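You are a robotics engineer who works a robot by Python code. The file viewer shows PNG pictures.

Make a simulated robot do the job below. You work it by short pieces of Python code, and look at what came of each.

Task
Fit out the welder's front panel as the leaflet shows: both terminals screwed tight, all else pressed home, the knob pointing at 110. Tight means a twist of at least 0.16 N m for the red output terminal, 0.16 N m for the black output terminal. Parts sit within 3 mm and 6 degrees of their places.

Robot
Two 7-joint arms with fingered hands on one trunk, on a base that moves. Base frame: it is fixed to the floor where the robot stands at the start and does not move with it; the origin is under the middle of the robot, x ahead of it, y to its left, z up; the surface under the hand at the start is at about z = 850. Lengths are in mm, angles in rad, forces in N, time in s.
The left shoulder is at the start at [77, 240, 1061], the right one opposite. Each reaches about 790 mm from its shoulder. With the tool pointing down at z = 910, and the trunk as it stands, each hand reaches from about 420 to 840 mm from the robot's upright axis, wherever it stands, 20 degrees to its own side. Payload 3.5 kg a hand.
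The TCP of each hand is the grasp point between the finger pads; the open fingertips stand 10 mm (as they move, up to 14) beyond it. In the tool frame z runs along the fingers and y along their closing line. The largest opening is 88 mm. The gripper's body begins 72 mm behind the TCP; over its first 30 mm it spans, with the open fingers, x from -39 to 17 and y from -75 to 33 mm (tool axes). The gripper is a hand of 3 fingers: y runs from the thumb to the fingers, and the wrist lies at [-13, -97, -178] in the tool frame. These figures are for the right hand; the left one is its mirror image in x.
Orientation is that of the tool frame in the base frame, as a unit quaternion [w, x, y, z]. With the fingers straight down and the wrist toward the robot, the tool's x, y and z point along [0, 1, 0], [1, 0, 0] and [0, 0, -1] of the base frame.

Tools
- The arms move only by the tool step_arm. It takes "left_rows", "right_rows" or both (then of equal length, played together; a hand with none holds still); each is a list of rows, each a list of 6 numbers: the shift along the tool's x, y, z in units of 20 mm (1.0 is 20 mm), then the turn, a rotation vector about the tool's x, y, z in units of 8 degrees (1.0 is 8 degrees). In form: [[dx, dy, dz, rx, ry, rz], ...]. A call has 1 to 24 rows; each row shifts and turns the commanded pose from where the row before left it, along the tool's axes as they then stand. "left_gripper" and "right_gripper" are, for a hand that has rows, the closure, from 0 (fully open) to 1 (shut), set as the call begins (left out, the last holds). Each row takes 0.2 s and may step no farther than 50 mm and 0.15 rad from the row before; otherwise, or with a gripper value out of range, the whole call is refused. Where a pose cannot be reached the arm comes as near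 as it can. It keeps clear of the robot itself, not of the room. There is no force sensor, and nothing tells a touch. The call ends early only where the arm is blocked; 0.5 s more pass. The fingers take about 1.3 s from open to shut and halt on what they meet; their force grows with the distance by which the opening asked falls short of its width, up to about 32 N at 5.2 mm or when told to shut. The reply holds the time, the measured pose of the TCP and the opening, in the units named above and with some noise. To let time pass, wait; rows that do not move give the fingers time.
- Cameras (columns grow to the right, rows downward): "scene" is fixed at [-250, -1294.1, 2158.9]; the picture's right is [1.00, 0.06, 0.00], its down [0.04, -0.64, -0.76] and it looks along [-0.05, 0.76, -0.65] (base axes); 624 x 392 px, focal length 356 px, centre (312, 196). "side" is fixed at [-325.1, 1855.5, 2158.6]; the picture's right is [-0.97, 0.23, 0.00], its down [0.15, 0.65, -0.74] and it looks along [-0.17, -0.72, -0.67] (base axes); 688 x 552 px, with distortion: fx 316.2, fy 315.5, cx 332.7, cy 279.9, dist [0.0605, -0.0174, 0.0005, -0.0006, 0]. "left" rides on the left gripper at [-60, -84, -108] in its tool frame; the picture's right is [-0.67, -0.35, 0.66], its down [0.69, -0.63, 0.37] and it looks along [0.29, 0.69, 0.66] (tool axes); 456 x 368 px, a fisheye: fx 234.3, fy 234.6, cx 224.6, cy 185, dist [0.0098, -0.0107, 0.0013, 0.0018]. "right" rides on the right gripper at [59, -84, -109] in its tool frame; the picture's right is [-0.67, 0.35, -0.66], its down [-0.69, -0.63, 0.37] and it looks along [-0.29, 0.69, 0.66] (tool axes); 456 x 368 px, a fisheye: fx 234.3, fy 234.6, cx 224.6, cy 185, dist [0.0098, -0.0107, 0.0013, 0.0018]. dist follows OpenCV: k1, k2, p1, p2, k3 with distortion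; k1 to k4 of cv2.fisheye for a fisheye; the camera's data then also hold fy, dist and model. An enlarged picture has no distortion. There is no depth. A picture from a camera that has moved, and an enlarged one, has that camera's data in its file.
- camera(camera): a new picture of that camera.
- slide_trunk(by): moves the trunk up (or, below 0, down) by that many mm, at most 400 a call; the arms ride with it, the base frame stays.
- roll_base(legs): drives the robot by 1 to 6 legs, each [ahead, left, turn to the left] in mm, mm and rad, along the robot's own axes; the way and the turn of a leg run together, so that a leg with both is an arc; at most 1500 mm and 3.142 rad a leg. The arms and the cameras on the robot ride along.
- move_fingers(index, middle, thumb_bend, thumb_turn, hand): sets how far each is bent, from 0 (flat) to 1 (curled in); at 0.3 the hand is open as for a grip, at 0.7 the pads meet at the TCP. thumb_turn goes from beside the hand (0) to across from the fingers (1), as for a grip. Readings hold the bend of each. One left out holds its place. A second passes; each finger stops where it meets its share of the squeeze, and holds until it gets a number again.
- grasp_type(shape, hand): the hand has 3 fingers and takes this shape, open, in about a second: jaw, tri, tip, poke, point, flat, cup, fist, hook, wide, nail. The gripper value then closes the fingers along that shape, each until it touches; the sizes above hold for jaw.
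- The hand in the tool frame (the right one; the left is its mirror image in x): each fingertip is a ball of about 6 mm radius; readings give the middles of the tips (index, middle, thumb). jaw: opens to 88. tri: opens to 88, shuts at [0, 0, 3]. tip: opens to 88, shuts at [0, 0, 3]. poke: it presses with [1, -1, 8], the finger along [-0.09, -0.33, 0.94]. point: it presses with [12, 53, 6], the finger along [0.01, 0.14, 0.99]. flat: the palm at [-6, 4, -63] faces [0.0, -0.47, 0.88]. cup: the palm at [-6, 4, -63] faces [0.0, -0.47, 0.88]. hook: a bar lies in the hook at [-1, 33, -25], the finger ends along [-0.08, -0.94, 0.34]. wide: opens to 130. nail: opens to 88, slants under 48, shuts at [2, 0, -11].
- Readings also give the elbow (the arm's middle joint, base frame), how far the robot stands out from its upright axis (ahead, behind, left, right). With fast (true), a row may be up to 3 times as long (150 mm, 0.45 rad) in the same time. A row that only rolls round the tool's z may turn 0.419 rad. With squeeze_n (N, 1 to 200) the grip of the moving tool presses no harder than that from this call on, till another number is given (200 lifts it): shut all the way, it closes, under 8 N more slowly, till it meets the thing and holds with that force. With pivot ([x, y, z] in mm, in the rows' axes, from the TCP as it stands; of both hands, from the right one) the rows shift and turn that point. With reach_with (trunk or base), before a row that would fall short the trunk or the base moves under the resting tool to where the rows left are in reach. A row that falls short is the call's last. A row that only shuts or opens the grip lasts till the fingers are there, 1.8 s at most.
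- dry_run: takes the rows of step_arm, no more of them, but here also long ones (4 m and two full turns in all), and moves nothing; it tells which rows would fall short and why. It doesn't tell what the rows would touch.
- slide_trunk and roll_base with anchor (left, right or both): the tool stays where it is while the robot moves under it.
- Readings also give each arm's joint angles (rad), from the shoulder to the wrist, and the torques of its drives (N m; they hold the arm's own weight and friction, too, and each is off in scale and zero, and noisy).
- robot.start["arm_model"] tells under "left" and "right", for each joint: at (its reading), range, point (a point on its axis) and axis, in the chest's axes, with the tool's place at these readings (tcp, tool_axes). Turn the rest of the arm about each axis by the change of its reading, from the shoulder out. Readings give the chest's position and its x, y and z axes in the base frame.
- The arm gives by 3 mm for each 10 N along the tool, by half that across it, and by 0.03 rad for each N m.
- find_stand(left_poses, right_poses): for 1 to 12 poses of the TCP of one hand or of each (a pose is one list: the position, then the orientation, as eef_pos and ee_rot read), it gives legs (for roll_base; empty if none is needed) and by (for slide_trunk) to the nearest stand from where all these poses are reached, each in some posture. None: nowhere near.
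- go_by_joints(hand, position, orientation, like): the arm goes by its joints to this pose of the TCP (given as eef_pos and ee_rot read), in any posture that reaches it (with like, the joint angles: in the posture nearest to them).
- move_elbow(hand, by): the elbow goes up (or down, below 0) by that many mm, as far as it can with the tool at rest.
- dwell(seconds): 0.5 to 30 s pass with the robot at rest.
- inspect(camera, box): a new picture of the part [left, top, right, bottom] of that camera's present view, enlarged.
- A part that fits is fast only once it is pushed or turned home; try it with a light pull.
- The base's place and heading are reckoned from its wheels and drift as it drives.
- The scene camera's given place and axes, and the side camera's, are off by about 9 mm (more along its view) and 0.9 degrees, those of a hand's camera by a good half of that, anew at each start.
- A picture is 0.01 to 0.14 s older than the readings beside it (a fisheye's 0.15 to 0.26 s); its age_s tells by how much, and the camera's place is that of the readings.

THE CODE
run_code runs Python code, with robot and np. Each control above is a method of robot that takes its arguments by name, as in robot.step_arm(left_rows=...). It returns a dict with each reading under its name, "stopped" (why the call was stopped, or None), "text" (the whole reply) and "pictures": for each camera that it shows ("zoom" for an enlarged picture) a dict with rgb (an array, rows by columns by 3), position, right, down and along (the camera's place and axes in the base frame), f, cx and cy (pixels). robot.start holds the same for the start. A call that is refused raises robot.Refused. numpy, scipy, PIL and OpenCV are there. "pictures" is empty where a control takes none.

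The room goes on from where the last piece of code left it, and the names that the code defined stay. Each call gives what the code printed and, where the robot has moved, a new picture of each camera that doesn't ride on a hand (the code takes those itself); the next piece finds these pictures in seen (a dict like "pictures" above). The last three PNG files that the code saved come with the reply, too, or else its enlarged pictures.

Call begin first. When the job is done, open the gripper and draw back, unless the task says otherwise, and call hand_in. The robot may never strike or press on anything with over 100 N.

Request:
begin()

```text
The code runs in /workdir/runs/start0.
time: 0.0
left_eef_pos: [329.6, 365.7, 1153.5]
left_ee_rot: [0.0, 0.708, 0.707, 0.0]
left_width: 87.6
left_shape: jaw
left_bend: [0.3, 0.3, 0.3, 0.97]
left_fingertips: [[-5.8, 49.3, 1.8], [8.3, 49.3, 2.8], [0.5, -50.0, 1.7]]
left_joint angles: [-0.257, 1.731, 1.515, 2.101, 2.705, -2.283, 1.527]
left_joint torques: [1.85, 8.02, 3.5, -2.34, -0.29, 0.08, -0.06]
left_elbow: [95.0, 533.2, 1136.4]
right_eef_pos: [462.9, 65.5, 1100.2]
right_ee_rot: [-0.002, 0.707, 0.708, -0.001]
right_width: 87.4
right_shape: jaw
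right_bend: [0.3, 0.3, 0.3, 0.97]
right_fingertips: [[4.7, 49.3, 1.4], [-8.4, 49.9, 2.9], [0.5, -50.0, 0.9]]
right_joint angles: [2.524, 0.658, -1.517, 1.712, -2.021, 1.745, -2.087]
right_joint torques: [11.43, 4.95, 4.82, -3.88, -0.34, -0.17, 0.07]
right_elbow: [328.5, -234.0, 1293.5]
trunk travel left (down, up): [-150.0, 305.0]
robot x, y, heading: [0.5, -1.3, 0.002]
stands out: [527.0, 234.0, 603.0, 302.0]
chest position: [45.7, 0.8, 1067.0]
chest axes: [[0.9696, -0.0004, -0.2446], [0.0, 1.0, -0.0017], [0.2446, 0.0016, 0.9696]]
at 0 s; pictures: scene, side
```

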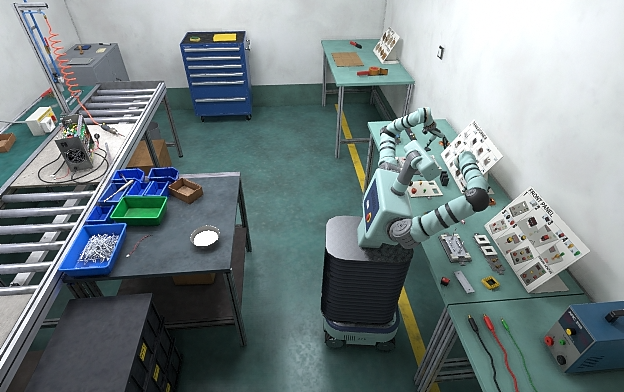

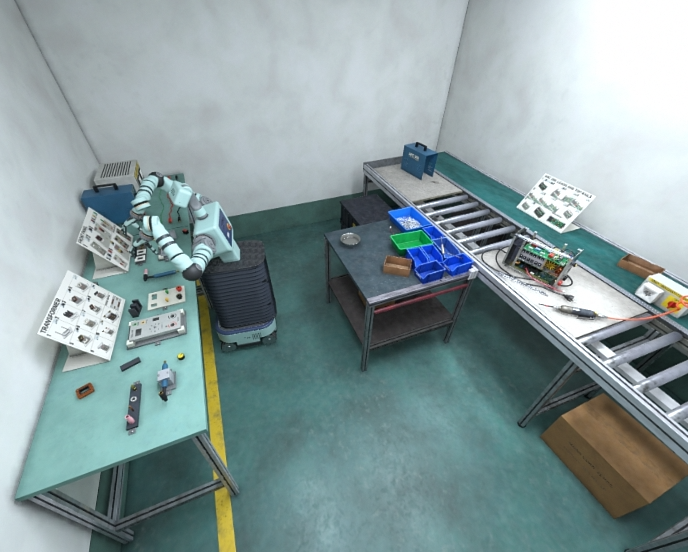

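```python
from PIL import Image
import json
def save(p,name,scale=1):
    im=Image.fromarray(p['rgb'])
    if scale!=1: im=im.resize((int(im.width*scale),int(im.height*scale)),Image.LANCZOS)
    im.save(name)
print(robot.start.keys())
print(robot.start['arm_model'])
r=robot.camera(camera='left'); save(r['pictures']['left'],'l.png',2)
print({k:v for k,v in r['pictures']['left'].items() if k!='rgb'})
r=robot.camera(camera='right'); save(r['pictures']['right'],'r.png',2)
print({k:v for k,v in r['pictures']['right'].items() if k!='rgb'})
r=robot.inspect(camera='scene',box=[400,110,610,310]); save(r['pictures']['zoom'],'z.png')
print({k:v for k,v in r['pictures']['zoom'].items() if k!='rgb'}, r['pictures']['zoom']['rgb'].shape)
```

```text
dict_keys(['stopped', 'text', 'time', 'left_eef_pos', 'left_ee_rot', 'left_width', 'left_shape', 'left_bend', 'left_fingertips', 'left_joint angles', 'left_joint torques', 'left_elbow', 'right_eef_pos', 'right_ee_rot', 'right_width', 'right_shape', 'right_bend', 'right_fingertips', 'right_joint angles', 'right_joint torques', 'right_elbow', 'trunk travel left (down, up)', 'robot x, y, heading', 'stands out', 'chest position', 'chest axes', 'pictures', 'arm_model'])
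{'left': {'at': [-0.25656, 1.73119, 1.51582, 2.10173, 2.70491, -2.28202, 1.52629], 'range': [[-1.15192, 2.96706], [-0.40143, 2.56563], [-2.56563, 2.56563], [0.03491, 2.51327], [-2.86234, 2.86234], [-2.86234, 2.86234], [-3.00197, 3.00197]], 'point': [[36.6, 171.2, 0.9], [31.5, 238.4, 1.6], [28.2, 327.5, 16.6], [29.3, 531.0, 78.7], [58.3, 496.1, 163.2], [112.3, 374.4, 304.9], [155.3, 374.5, 270.5]], 'axis': [[0.0013, -0.9549, -0.2971], [0.9679, 0.0758, -0.2395], [0.0362, -0.9855, -0.1656], [0.9528, 0.084, -0.2918], [-0.2783, 0.6259, -0.7286], [-0.9313, -0.0368, -0.3624], [-0.7804, -0.0014, 0.6253]], 'slides': [False, False, False, False, False, False, False], 'tcp': [250.1, 362.1, 156.4], 'tool_axes': [[0.0007, 1.0, 0.0031], [0.9691, -0.0014, 0.2469], [0.2469, 0.0028, -0.969]]}, 'right': {'at': [2.52462, 0.65729, -1.51599, 1.7113, -2.02127, 1.74481, -2.08706], 'range': [[-1.15192, 2.96706], [-0.40143, 2.56563], [-2.56563, 2.56563], [0.03491, 2.51327], [-2.86234, 2.86234], [-2.86234, 2.86234], [-3.00197, 3.00197]], 'point': [[36.7, -174.8, 0.3], [48.1, -231.5, 34.8], [96.9, -241.4, 110.2], [215.2, -236.0, 287.0], [238.6, -144.3, 302.8], [254.0, 48.7, 285.5], [296.9, 48.8, 251.0]], 'axis': [[-0.0005, -0.9558, 0.294], [0.8173, -0.1698, -0.5507], [0.5397, -0.1094, 0.8347], [-0.8271, 0.1158, 0.55], [0.0797, 0.9928, -0.0892], [-0.0819, 0.4296, -0.8993], [0.7797, 0.0023, -0.6261]], 'slides': [False, False, False, False, False, False, False], 'tcp': [391.7, 61.9, 137.0], 'tool_axes': [[-0.001, 1.0, 0.0025], [0.9693, 0.0003, 0.2459], [0.2459, 0.0026, -0.9693]]}}
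{'position': array([ 244.9,  306.5, 1262.5]), 'right': array([-0.3485, -0.6696, -0.6558]), 'down': array([-0.6293,  0.6857, -0.3657]), 'along': array([ 0.6945,  0.2853, -0.6604]), 'f': 234.3, 'cx': 224.6, 'cy': 185.0, 'fy': 234.6, 'dist': array([ 0.0098, -0.0107,  0.0013,  0.0018]), 'model': 'fisheye', 'age_s': 0.193}
{'position': array([ 378.5,  126.3, 1210.4]), 'right': array([ 0.3498, -0.6696,  0.6552]), 'down': array([-0.6295, -0.6859, -0.3649]), 'along': array([ 0.6938, -0.2848, -0.6615]), 'f': 234.3, 'cx': 224.6, 'cy': 185.0, 'fy': 234.6, 'dist': array([ 0.0098, -0.0107,  0.0013,  0.0018]), 'model': 'fisheye', 'age_s': 0.213}
{'position': array([ -250. , -1294.1,  2158.9]), 'right': array([0.9981, 0.062 , 0.    ]), 'down': array([ 0.04  , -0.6445, -0.7636]), 'along': array([-0.0473,  0.7621, -0.6457]), 'f': 696.7, 'cx': 12.5, 'cy': 168.6, 'age_s': 0.032} (392, 624, 3)
at 0 s; pictures: l.png, r.png, z.png
```

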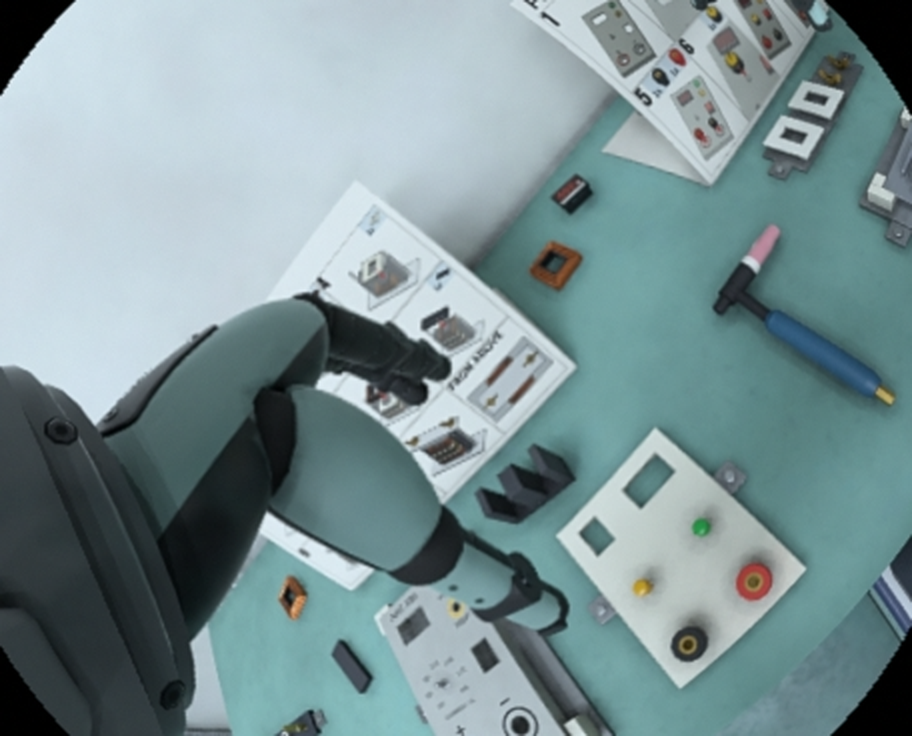

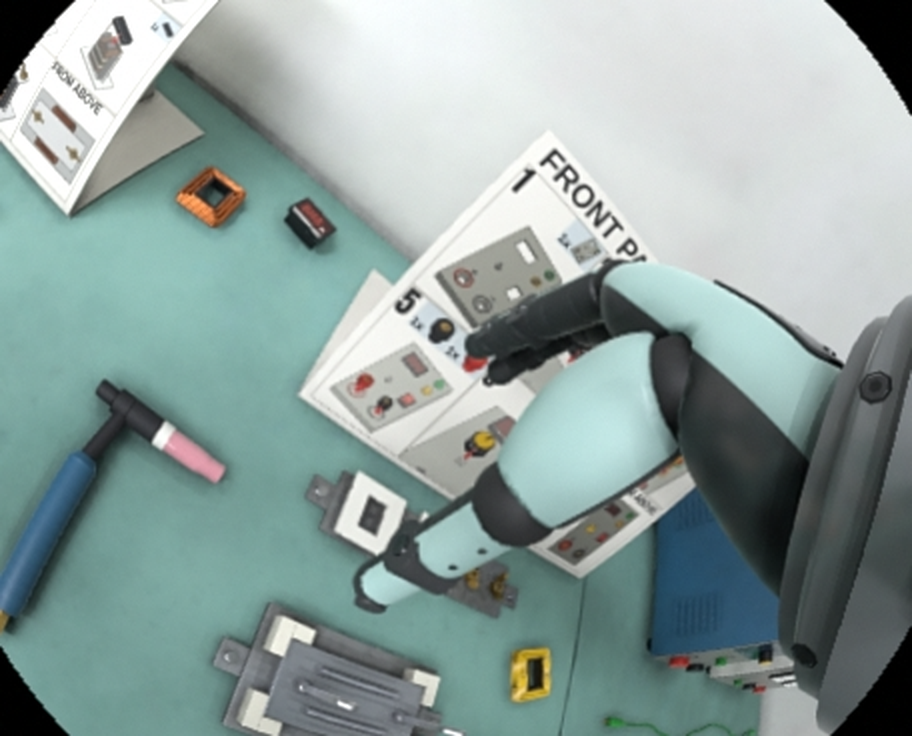

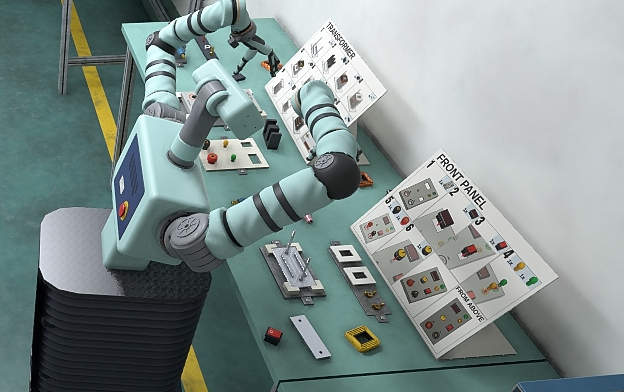

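```python
r=robot.inspect(camera='scene',box=[478,185,598,295]); save(r['pictures']['zoom'],'z1.png',2)
r=robot.inspect(camera='side',box=[100,270,230,440]); save(r['pictures']['zoom'],'z2.png',2)
r=robot.inspect(camera='side',box=[70,190,210,340]); save(r['pictures']['zoom'],'z3.png',2)
```

```text
at 0 s; pictures: z1.png, z2.png, z3.png
```

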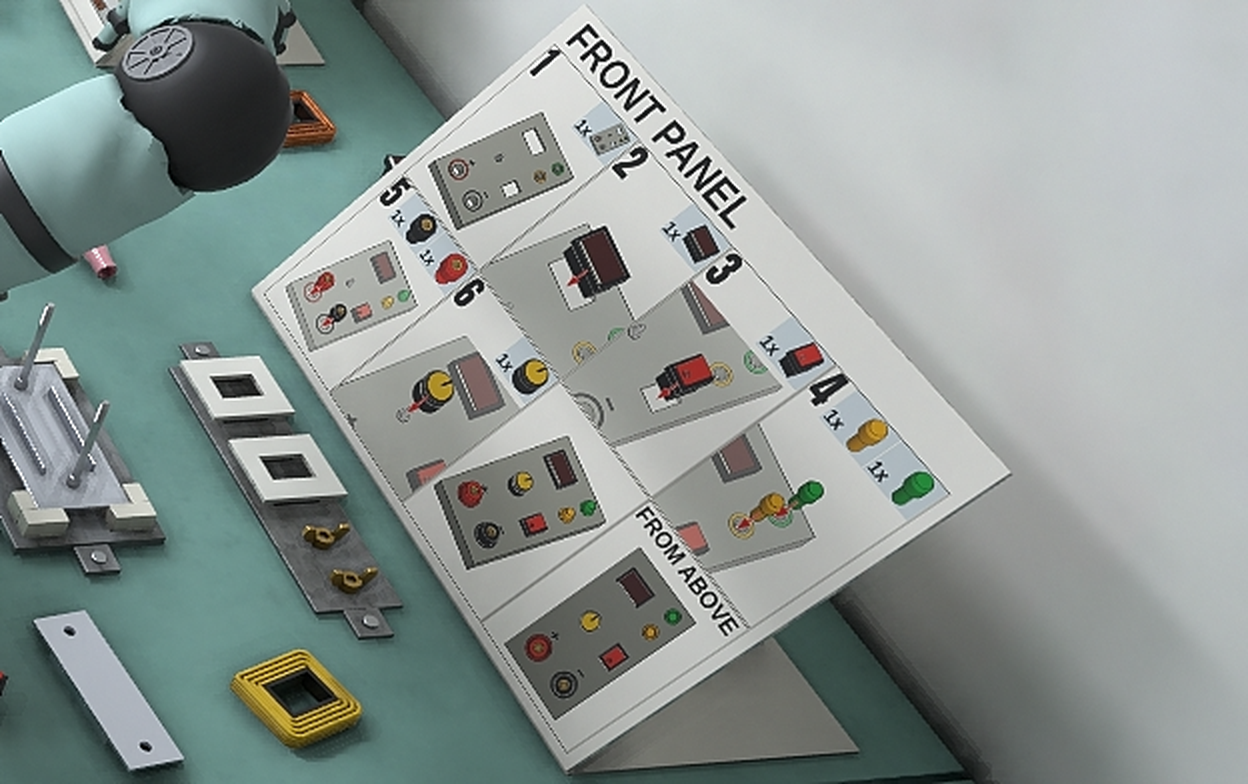

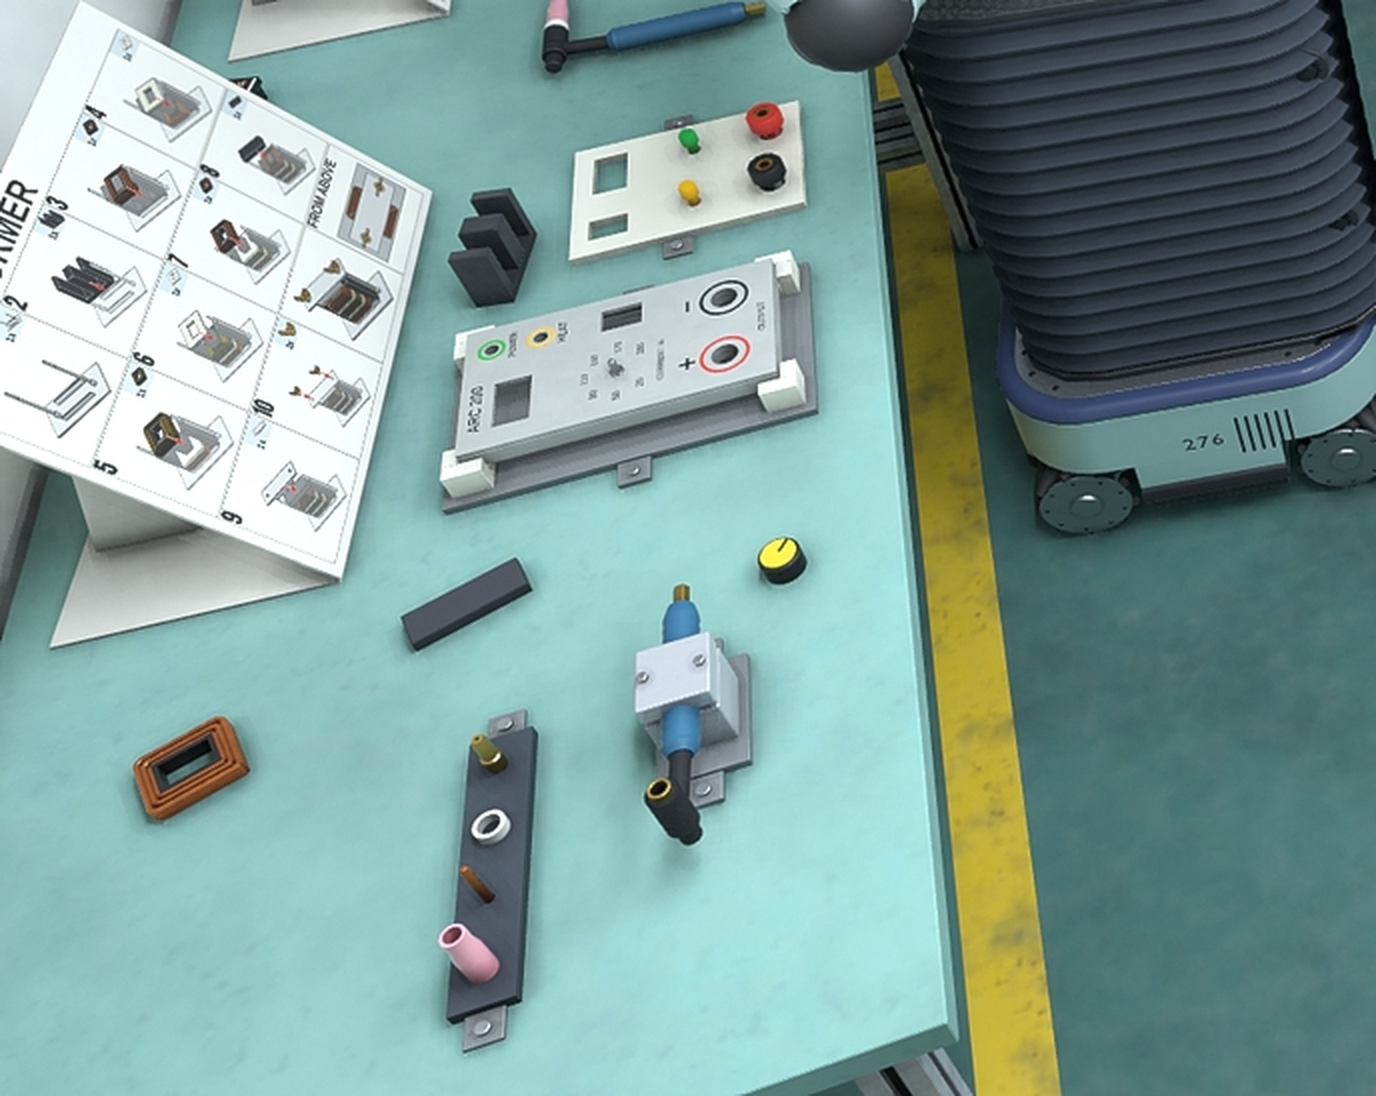

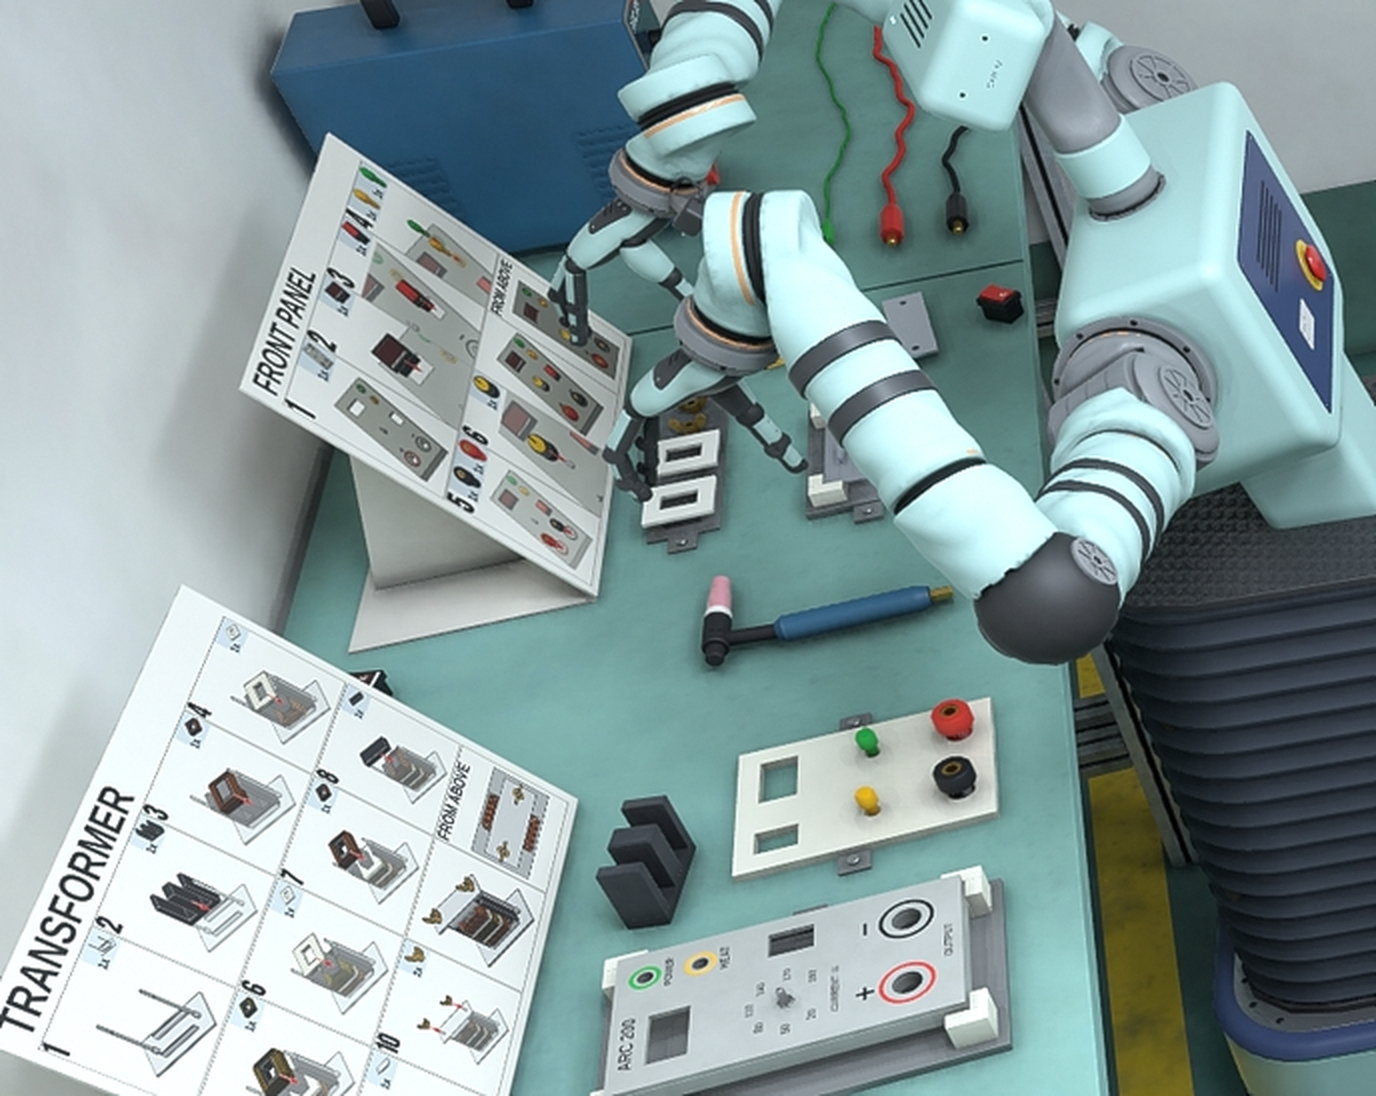

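```python
def Z(cam,box,name,scale=2):
    r=robot.inspect(camera=cam,box=[float(b) for b in box]); p=r['pictures']['zoom']; save(p,name,scale); return p
p1=Z('scene',[490,188,570,240],'z1.png')
p2=Z('scene',[500,215,596,275],'z2.png')
p3=Z('scene',[485,240,570,295],'z3.png')
```

```text
at 0 s; pictures: z1.png, z2.png, z3.png
```

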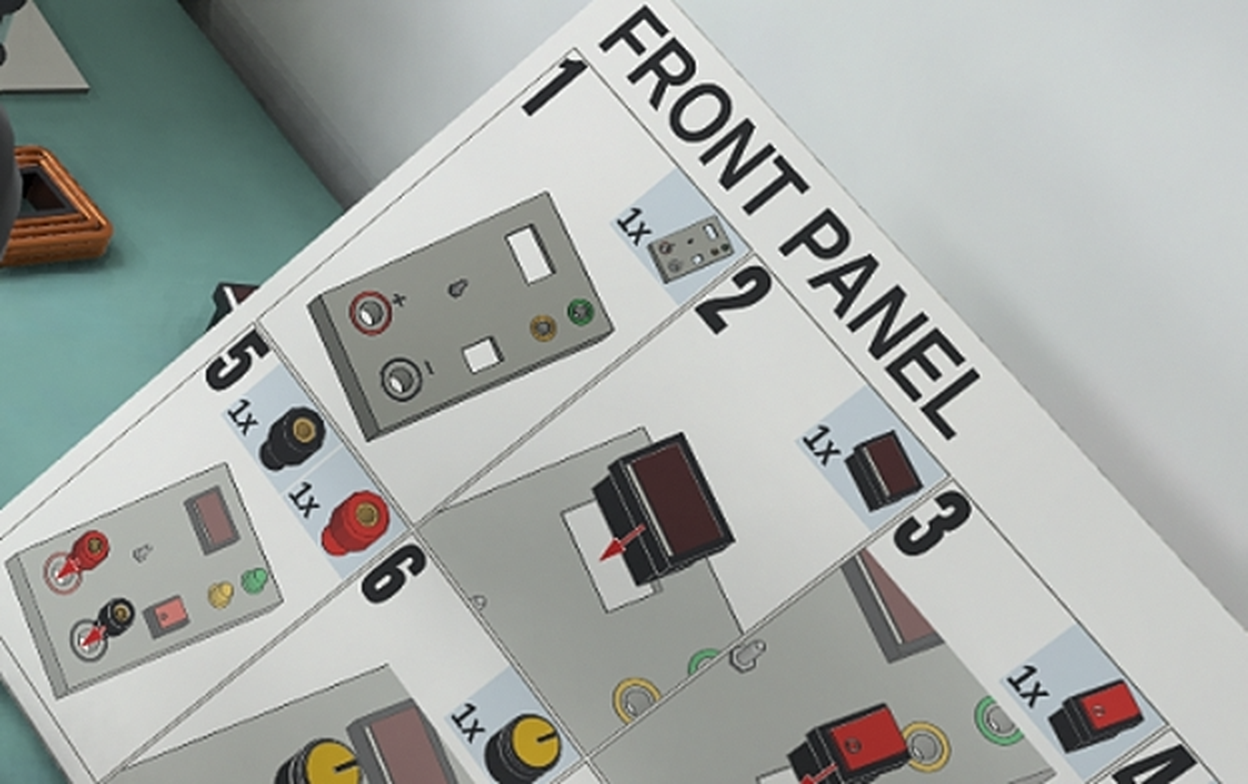

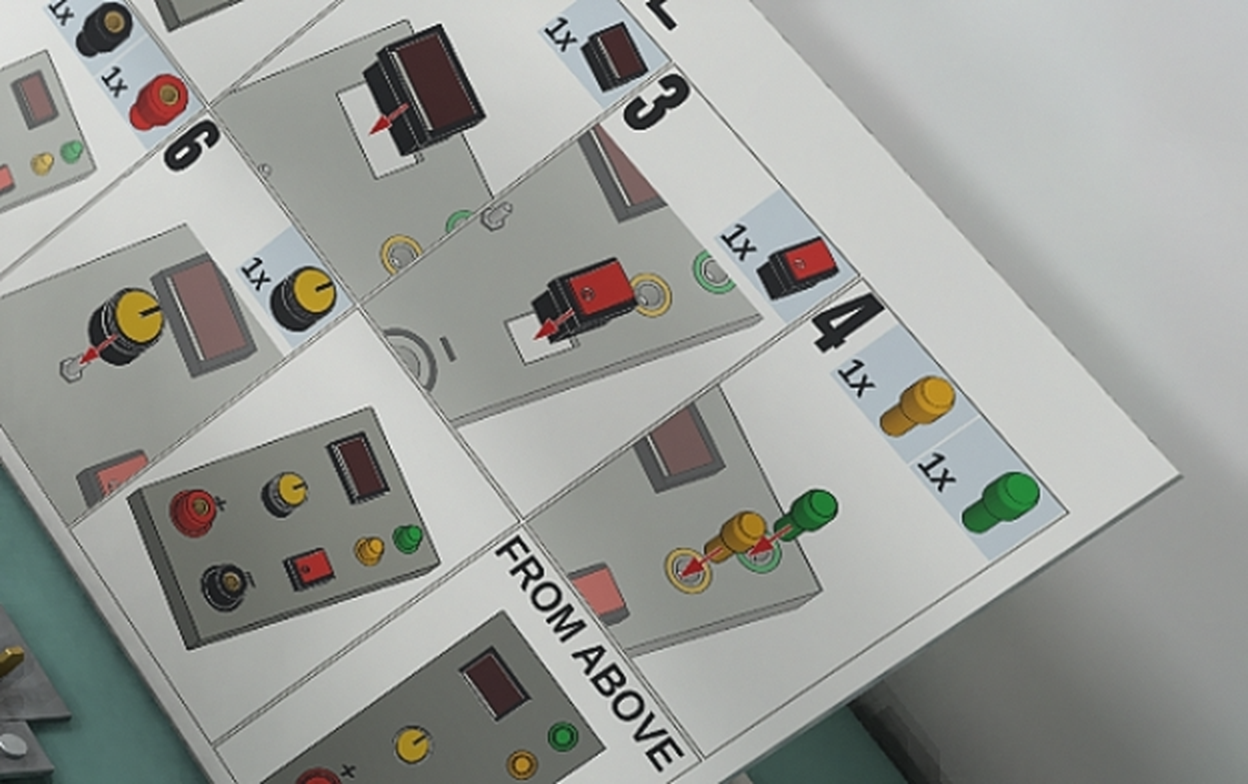

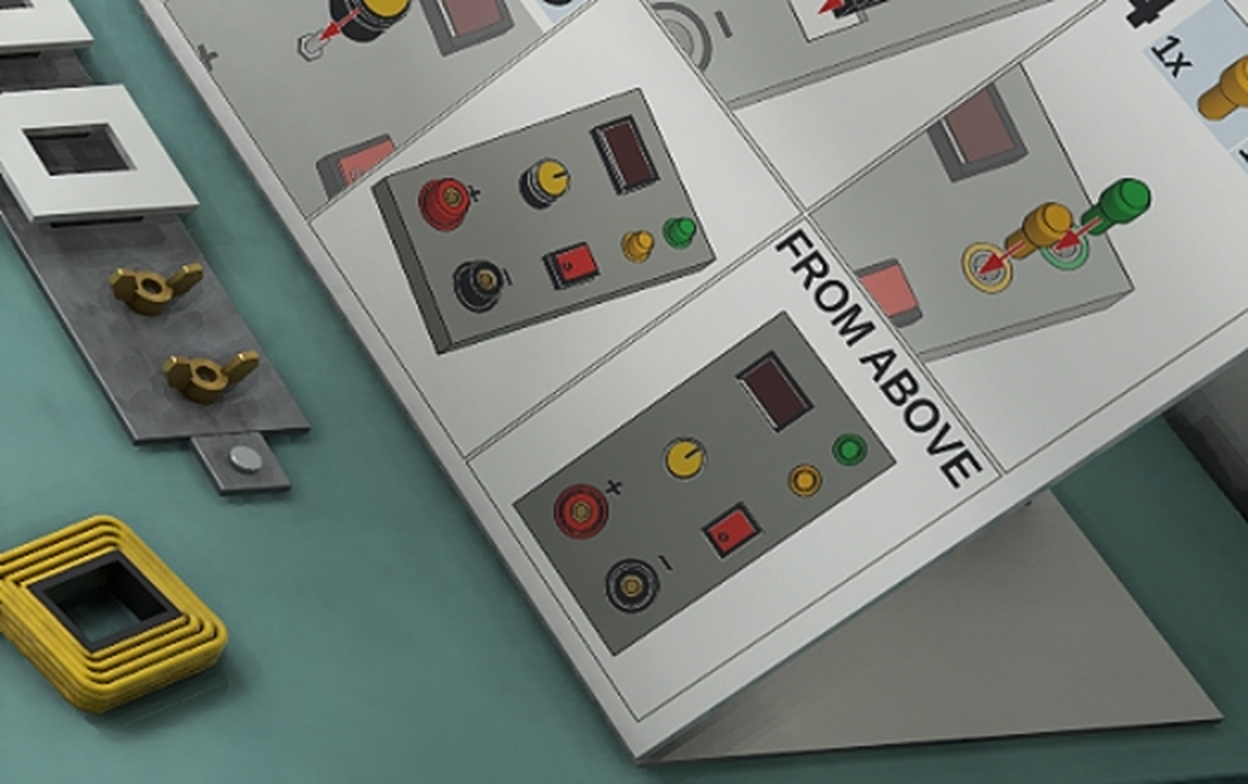

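```python
import cv2
from scipy.spatial.transform import Rotation as Rot
np.set_printoptions(precision=2,suppress=True,linewidth=160)
def ray(p,u,v):
    if p.get('model')=='fisheye':
        K=np.array([[p['f'],0,p['cx']],[0,p['fy'],p['cy']],[0,0,1.]])
        x,y=(u-p['cx'])/p['f'],(v-p['cy'])/p['fy']
        td=np.hypot(x,y); k=p['dist']; t=td
        for _ in range(20):
            t=td/(1+k[0]*t**2+k[1]*t**4+k[2]*t**6+k[3]*t**8)
        s=np.sin(t)/max(td,1e-9)
        d=np.array([x*s,y*s,np.cos(t)])
    elif 'dist' in p and p['dist'] is not None:
        K=np.array([[p['f'],0,p['cx']],[0,p['fy'],p['cy']],[0,0,1.]])
        q=cv2.undistortPoints(np.array([[[u,v]]],float),K,np.array(p['dist'],float))[0,0]
        d=np.array([q[0],q[1],1.])
    else:
        d=np.array([(u-p['cx'])/p['f'],(v-p['cy'])/p.get('fy',p['f']),1.])
    w=d[0]*p['right']+d[1]*p['down']+d[2]*p['along']
    return np.array(p['position'],float),w/np.linalg.norm(w)
def proj(p,X):
    d=np.array(X,float)-p['position']; c=np.array([d@p['right'],d@p['down'],d@p['along']])
    if p.get('model')=='fisheye':
        r=np.hypot(c[0],c[1]); t=np.arctan2(r,c[2]); k=p['dist']
        td=t*(1+k[0]*t**2+k[1]*t**4+k[2]*t**6+k[3]*t**8)
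        return np.array([p['cx']+p['f']*td*c[0]/r,p['cy']+p['fy']*td*c[1]/r])
    x,y=c[0]/c[2],c[1]/c[2]
    if 'dist' in p and p['dist'] is not None:
        k1,k2,q1,q2,k3=p['dist']; r2=x*x+y*y; s=1+k1*r2+k2*r2*r2+k3*r2**3
        x,y=x*s+2*q1*x*y+q2*(r2+2*x*x), y*s+q1*(r2+2*y*y)+2*q2*x*y
    return np.array([p['cx']+p['f']*x,p['cy']+p.get('fy',p['f'])*y])
def onz(p,u,v,z):
    o,d=ray(p,u,v); return o+d*(z-o[2])/d[2]
def tri(obs):
    A=np.zeros((3,3));b=np.zeros(3);L=[]
    for p,u,v in obs:
        o,d=ray(p,u,v); M=np.eye(3)-np.outer(d,d); A+=M;b+=M@o;L.append((o,M))
    X=np.linalg.solve(A,b); return X,np.array([np.linalg.norm(M@(X-o)) for o,M in L])
sc=robot.start['pictures']['scene']; sd=robot.start['pictures']['side']
print('switch',onz(sc,445,281,865))
print('knob',onz(sd,181,356,865))
print('panel',onz(sd,157,326,880),'tray',onz(sd,166,298,860))
rp=robot.camera(camera='right')['pictures']['right']
print('display',onz(rp,155,111,865),'coil',onz(rp,106,98,860))
pa=Z('right',[120,75,190,145],'z1.png')
pb=Z('scene',[425,265,475,297],'z2.png')
pc=Z('side',[120,280,200,345],'z3.png')
```

```text
switch [ 274.38 -308.07  865.  ]
knob [176.27 828.66 865.  ]
panel [309.17 621.62 880.  ] tray [305.92 396.51 860.  ]
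display [746.31 199.35 865.  ] coil [677.99 283.74 860.  ]
at 0 s; pictures: z1.png, z2.png, z3.png
```

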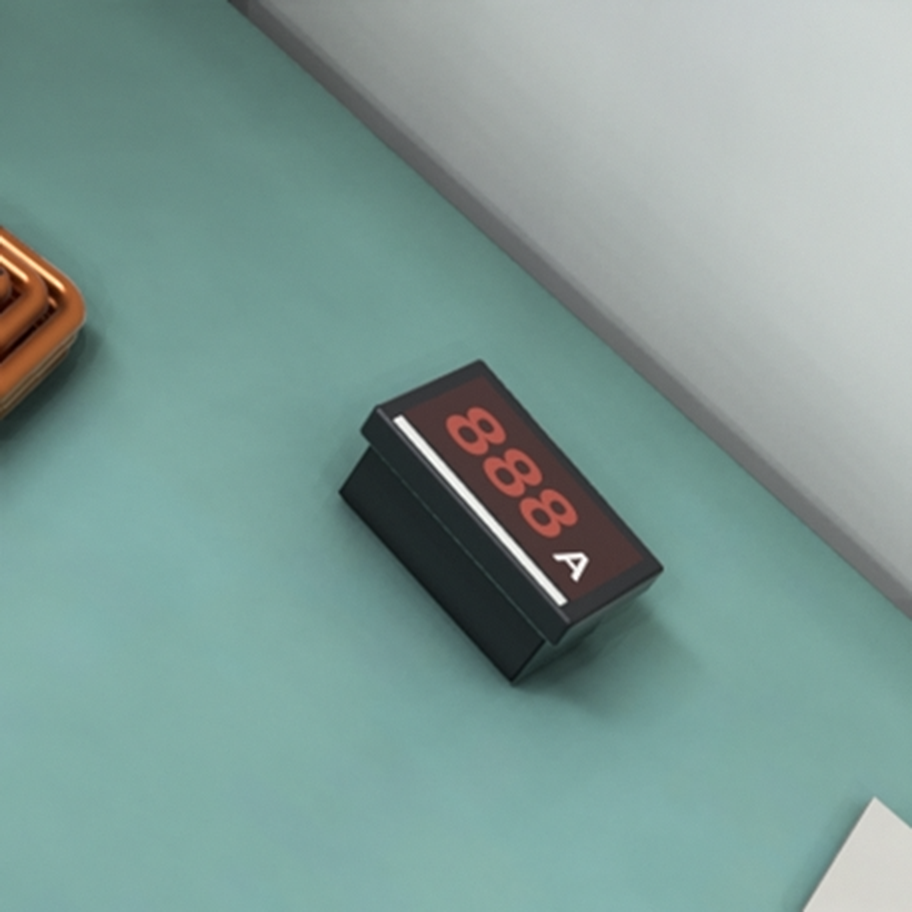

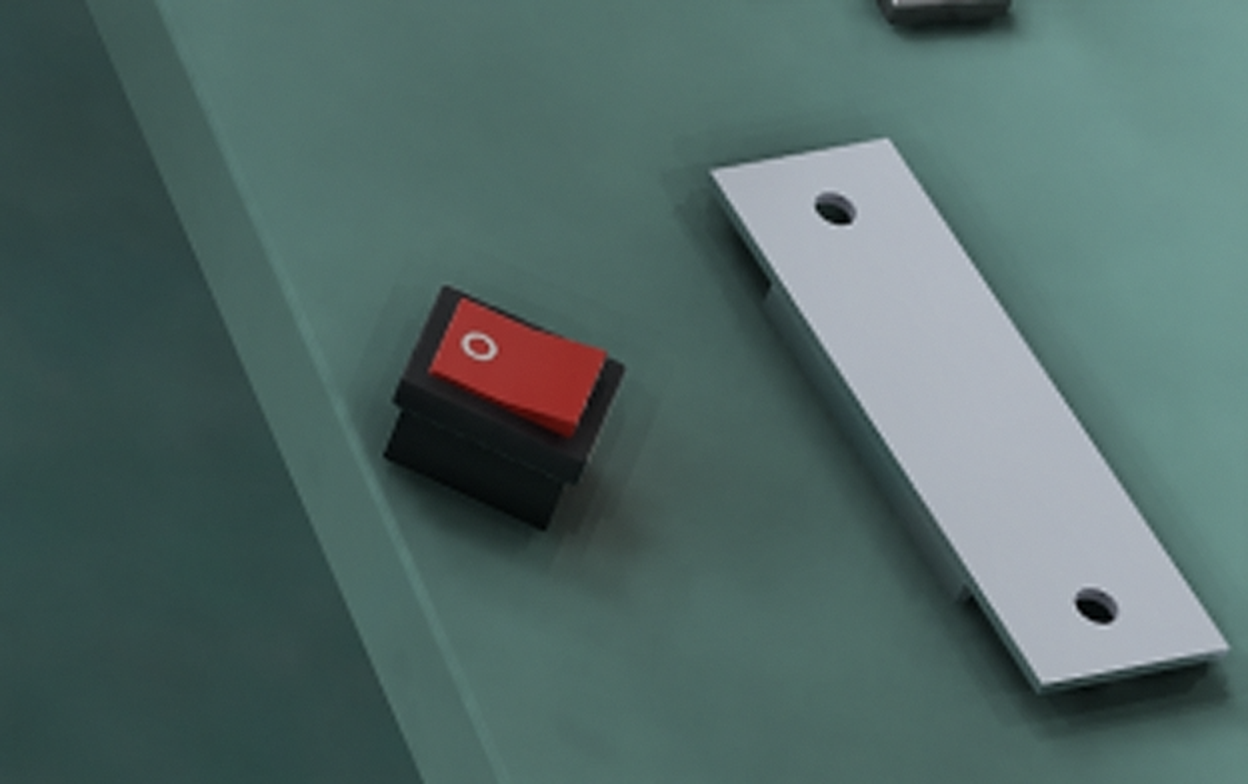

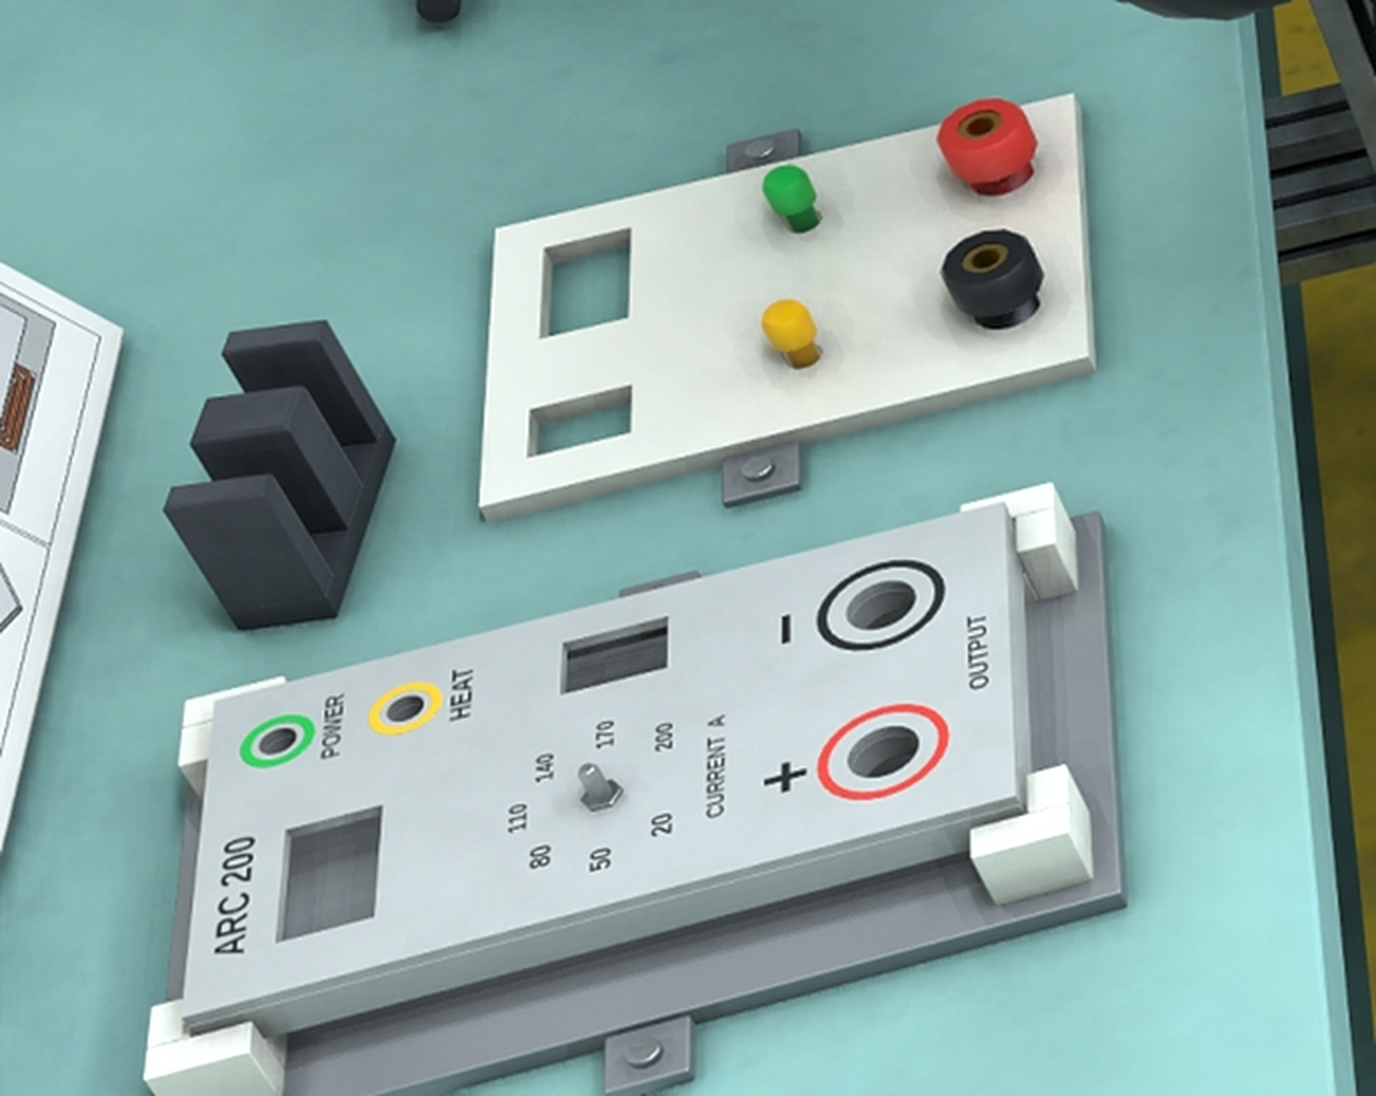

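```python
import time
for i in range(5):
    t0=time.time(); r=robot.dwell(seconds=0.5)
    print(r['time'],r['right_eef_pos'],r['right_ee_rot'],r['right_joint angles'],r['right_joint torques'],time.time()-t0)
print(r['text'])
print('bench front side cam',onz(sd,209,430,850),onz(sd,200,310,850), 'back', onz(sd,16,497,850),onz(sd,97,258,850))
print('bench front scene',onz(sc,446,304,850),onz(sc,368,122,850),'back',onz(sc,587,293,850),onz(sc,446,119,850))
print('leaflet FP', onz(sc,526,294,850),onz(sc,570,290,850),onz(sd,132,272,850), onz(sd,93,279,850))
print('leaflet T', onz(sd,111,361,850),onz(sd,62,371,850))
```

```text
0.5 [463.2, 65.6, 1099.7] [-0.002, 0.707, 0.708, -0.002] [2.524, 0.656, -1.517, 1.71, -2.021, 1.745, -2.087] [11.45, 4.83, 4.8, -3.77, -0.31, -0.16, 0.06] 0.28843092918395996
1.0 [463.1, 65.6, 1099.7] [-0.002, 0.707, 0.708, -0.002] [2.524, 0.656, -1.517, 1.71, -2.021, 1.745, -2.087] [11.29, 5.16, 4.83, -3.76, -0.32, -0.15, 0.06] 0.2558400630950928
1.5 [463.1, 65.6, 1099.7] [-0.002, 0.707, 0.708, -0.002] [2.524, 0.656, -1.517, 1.71, -2.021, 1.745, -2.087] [11.5, 5.08, 4.82, -3.97, -0.31, -0.18, 0.05] 0.2548844814300537
2.0 [463.1, 65.6, 1099.7] [-0.002, 0.707, 0.708, -0.002] [2.524, 0.656, -1.517, 1.71, -2.021, 1.745, -2.087] [11.53, 4.94, 4.76, -3.96, -0.32, -0.23, 0.08] 0.25164151191711426
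2.5 [463.1, 65.6, 1099.7] [-0.002, 0.707, 0.708, -0.002] [2.524, 0.656, -1.517, 1.71, -2.021, 1.745, -2.087] [11.52, 5.05, 4.96, -4.04, -0.32, -0.15, 0.05] 0.25411081314086914
time: 2.5
left_eef_pos: [329.2, 365.7, 1153.6]
left_ee_rot: [0.0, 0.708, 0.707, -0.001]
left_width: 87.6
left_shape: jaw
left_bend: [0.3, 0.3, 0.3, 0.97]
left_fingertips: [[-5.8, 49.3, 1.8], [8.3, 49.3, 2.8], [0.5, -50.0, 1.7]]
left_joint angles: [-0.257, 1.731, 1.517, 2.101, 2.709, -2.285, 1.529]
left_joint torques: [1.91, 7.84, 3.48, -2.4, -0.3, 0.08, -0.05]
left_elbow: [95.0, 533.2, 1136.4]
right_eef_pos: [463.1, 65.6, 1099.7]
right_ee_rot: [-0.002, 0.707, 0.708, -0.002]
right_width: 87.4
right_shape: jaw
right_bend: [0.3, 0.3, 0.3, 0.97]
right_fingertips: [[4.7, 49.3, 1.4], [-8.4, 49.9, 2.9], [0.5, -50.0, 0.9]]
right_joint angles: [2.524, 0.656, -1.517, 1.71, -2.021, 1.745, -2.087]
right_joint torques: [11.52, 5.05, 4.96, -4.04, -0.32, -0.15, 0.05]
right_elbow: [323.7, -231.3, 1292.3]
trunk travel left (down, up): [-150.0, 305.0]
robot x, y, heading: [0.5, -1.3, 0.002]
stands out: [527.0, 234.0, 603.0, 302.0]
chest position: [45.7, 0.8, 1067.0]
chest axes: [[0.9696, -0.0004, -0.2446], [0.0, 1.0, -0.0017], [0.2446, 0.0016, 0.9696]]
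bench front side cam [  30.92 1208.29  850.  ] [118.44 526.13 850.  ] back [ 647.41 1279.97  850.  ] [ 787.61 -101.05  850.  ]
bench front scene [ 258.64 -414.71  850.  ] [  23.21 1142.25  850.  ] back [ 877.52 -322.13  850.  ] [ 622.73 1226.83  850.  ]
leaflet FP [ 613.05 -343.61  850.  ] [ 811.87 -310.92  850.  ] [544.15  97.79 850.  ] [749.7  116.64 850.  ]
leaflet T [491.57 768.27 850.  ] [686.68 773.55 850.  ]
at 3 s; pictures: scene, side
```

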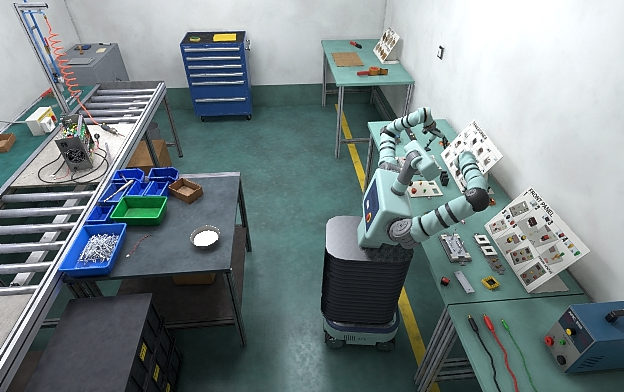

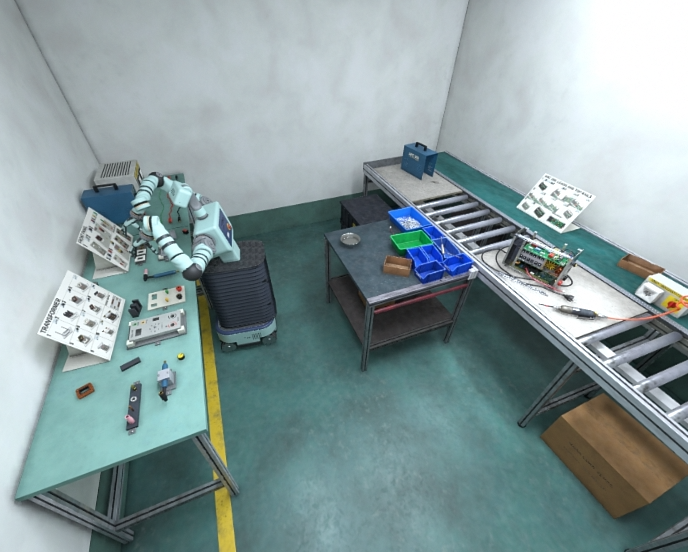

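```python
for n,a,b in [('table corner near',(229,272),(369,303)),('table corner far',(241,173),(324,233))]:
    pass
print(tri([(sc,241,173),(sd,369,303)]))
print(tri([(sc,229,272),(sd,324,233)]))
print('legs',onz(sc,245,345,0),onz(sc,250,251,0),onz(sd,364,371,0),onz(sd,327,302,0))
print('black box',onz(sc,180,391,0),onz(sc,183,357,0))
print('FP top left',tri([(sc,531,186),(sd,88,207)]))
print('FP top left',tri([(sc,531,186),(sd,76,243)]))
print('FP top right',tri([(sc,590,251),(sd,88,207)]))
lp=robot.camera(camera='left')['pictures']['left']
print('T top right',tri([(lp,178,91),(sd,68,270)]))
print('T bottom right',onz(lp,288,184,850), onz(rp,36,107,850),onz(rp,101,66,850))
print('FP bottom left',onz(lp,355,92,850),onz(rp,150,198,850),onz(rp,187,135,850))
print('display',tri([(lp,286,95),(rp,155,110)]))
print('red term',onz(lp,377,291,885),'black',onz(lp,344,322,885),'green',onz(lp,350,263,885),'yellow',onz(lp,321,293,885))
print('robot wheels', onz(sd,228,350,0),onz(sd,268,341,0),onz(sc,334,346,0),onz(sc,385,349,0))
p=Z('side',[180,230,300,370],'z1.png')
p=Z('scene',[300,200,460,370],'z2.png')
```

```text
(array([-845.85,  590.57,  739.75]), array([2.49, 2.49]))
(array([-731.46, -223.88,  740.58]), array([4.69, 4.69]))
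legs [-738.77 -220.43    0.  ] [-858.19  547.5     0.  ] [-861.01  607.65    0.  ] [-739.75 -171.81    0.  ]
black box [-1053.01  -512.2      0.  ] [-1102.14  -319.25     0.  ]
FP top left (array([ 629.32,  -43.74, 1219.5 ]), array([19.92, 19.92]))
FP top left (array([ 719.28,  102.03, 1097.01]), array([4.22, 4.22]))
FP top right (array([ 777.06, -308.56, 1101.98]), array([2.84, 2.84]))
T top right (array([ 671.93,  362.13, 1111.33]), array([1.25, 1.25]))
T bottom right [538.86 353.77 850.  ] [555.51 351.13 850.  ] [739.24 366.86 850.  ]
FP bottom left [584.6  91.4 850. ] [596.07  84.81 850.  ] [782.89 113.16 850.  ]
display (array([741.74, 199.4 , 864.87]), array([4.79, 4.79]))
red term [255.69 339.77 885.  ] black [246.45 407.04 885.  ] green [318.65 348.6  885.  ] yellow [308.42 413.98 885.  ]
robot wheels [154.76 170.86   0.  ] [-165.28  155.92    0.  ] [-180.09 -192.24    0.  ] [ 137.47 -191.87    0.  ]
at 3 s; pictures: z1.png, z2.png
```

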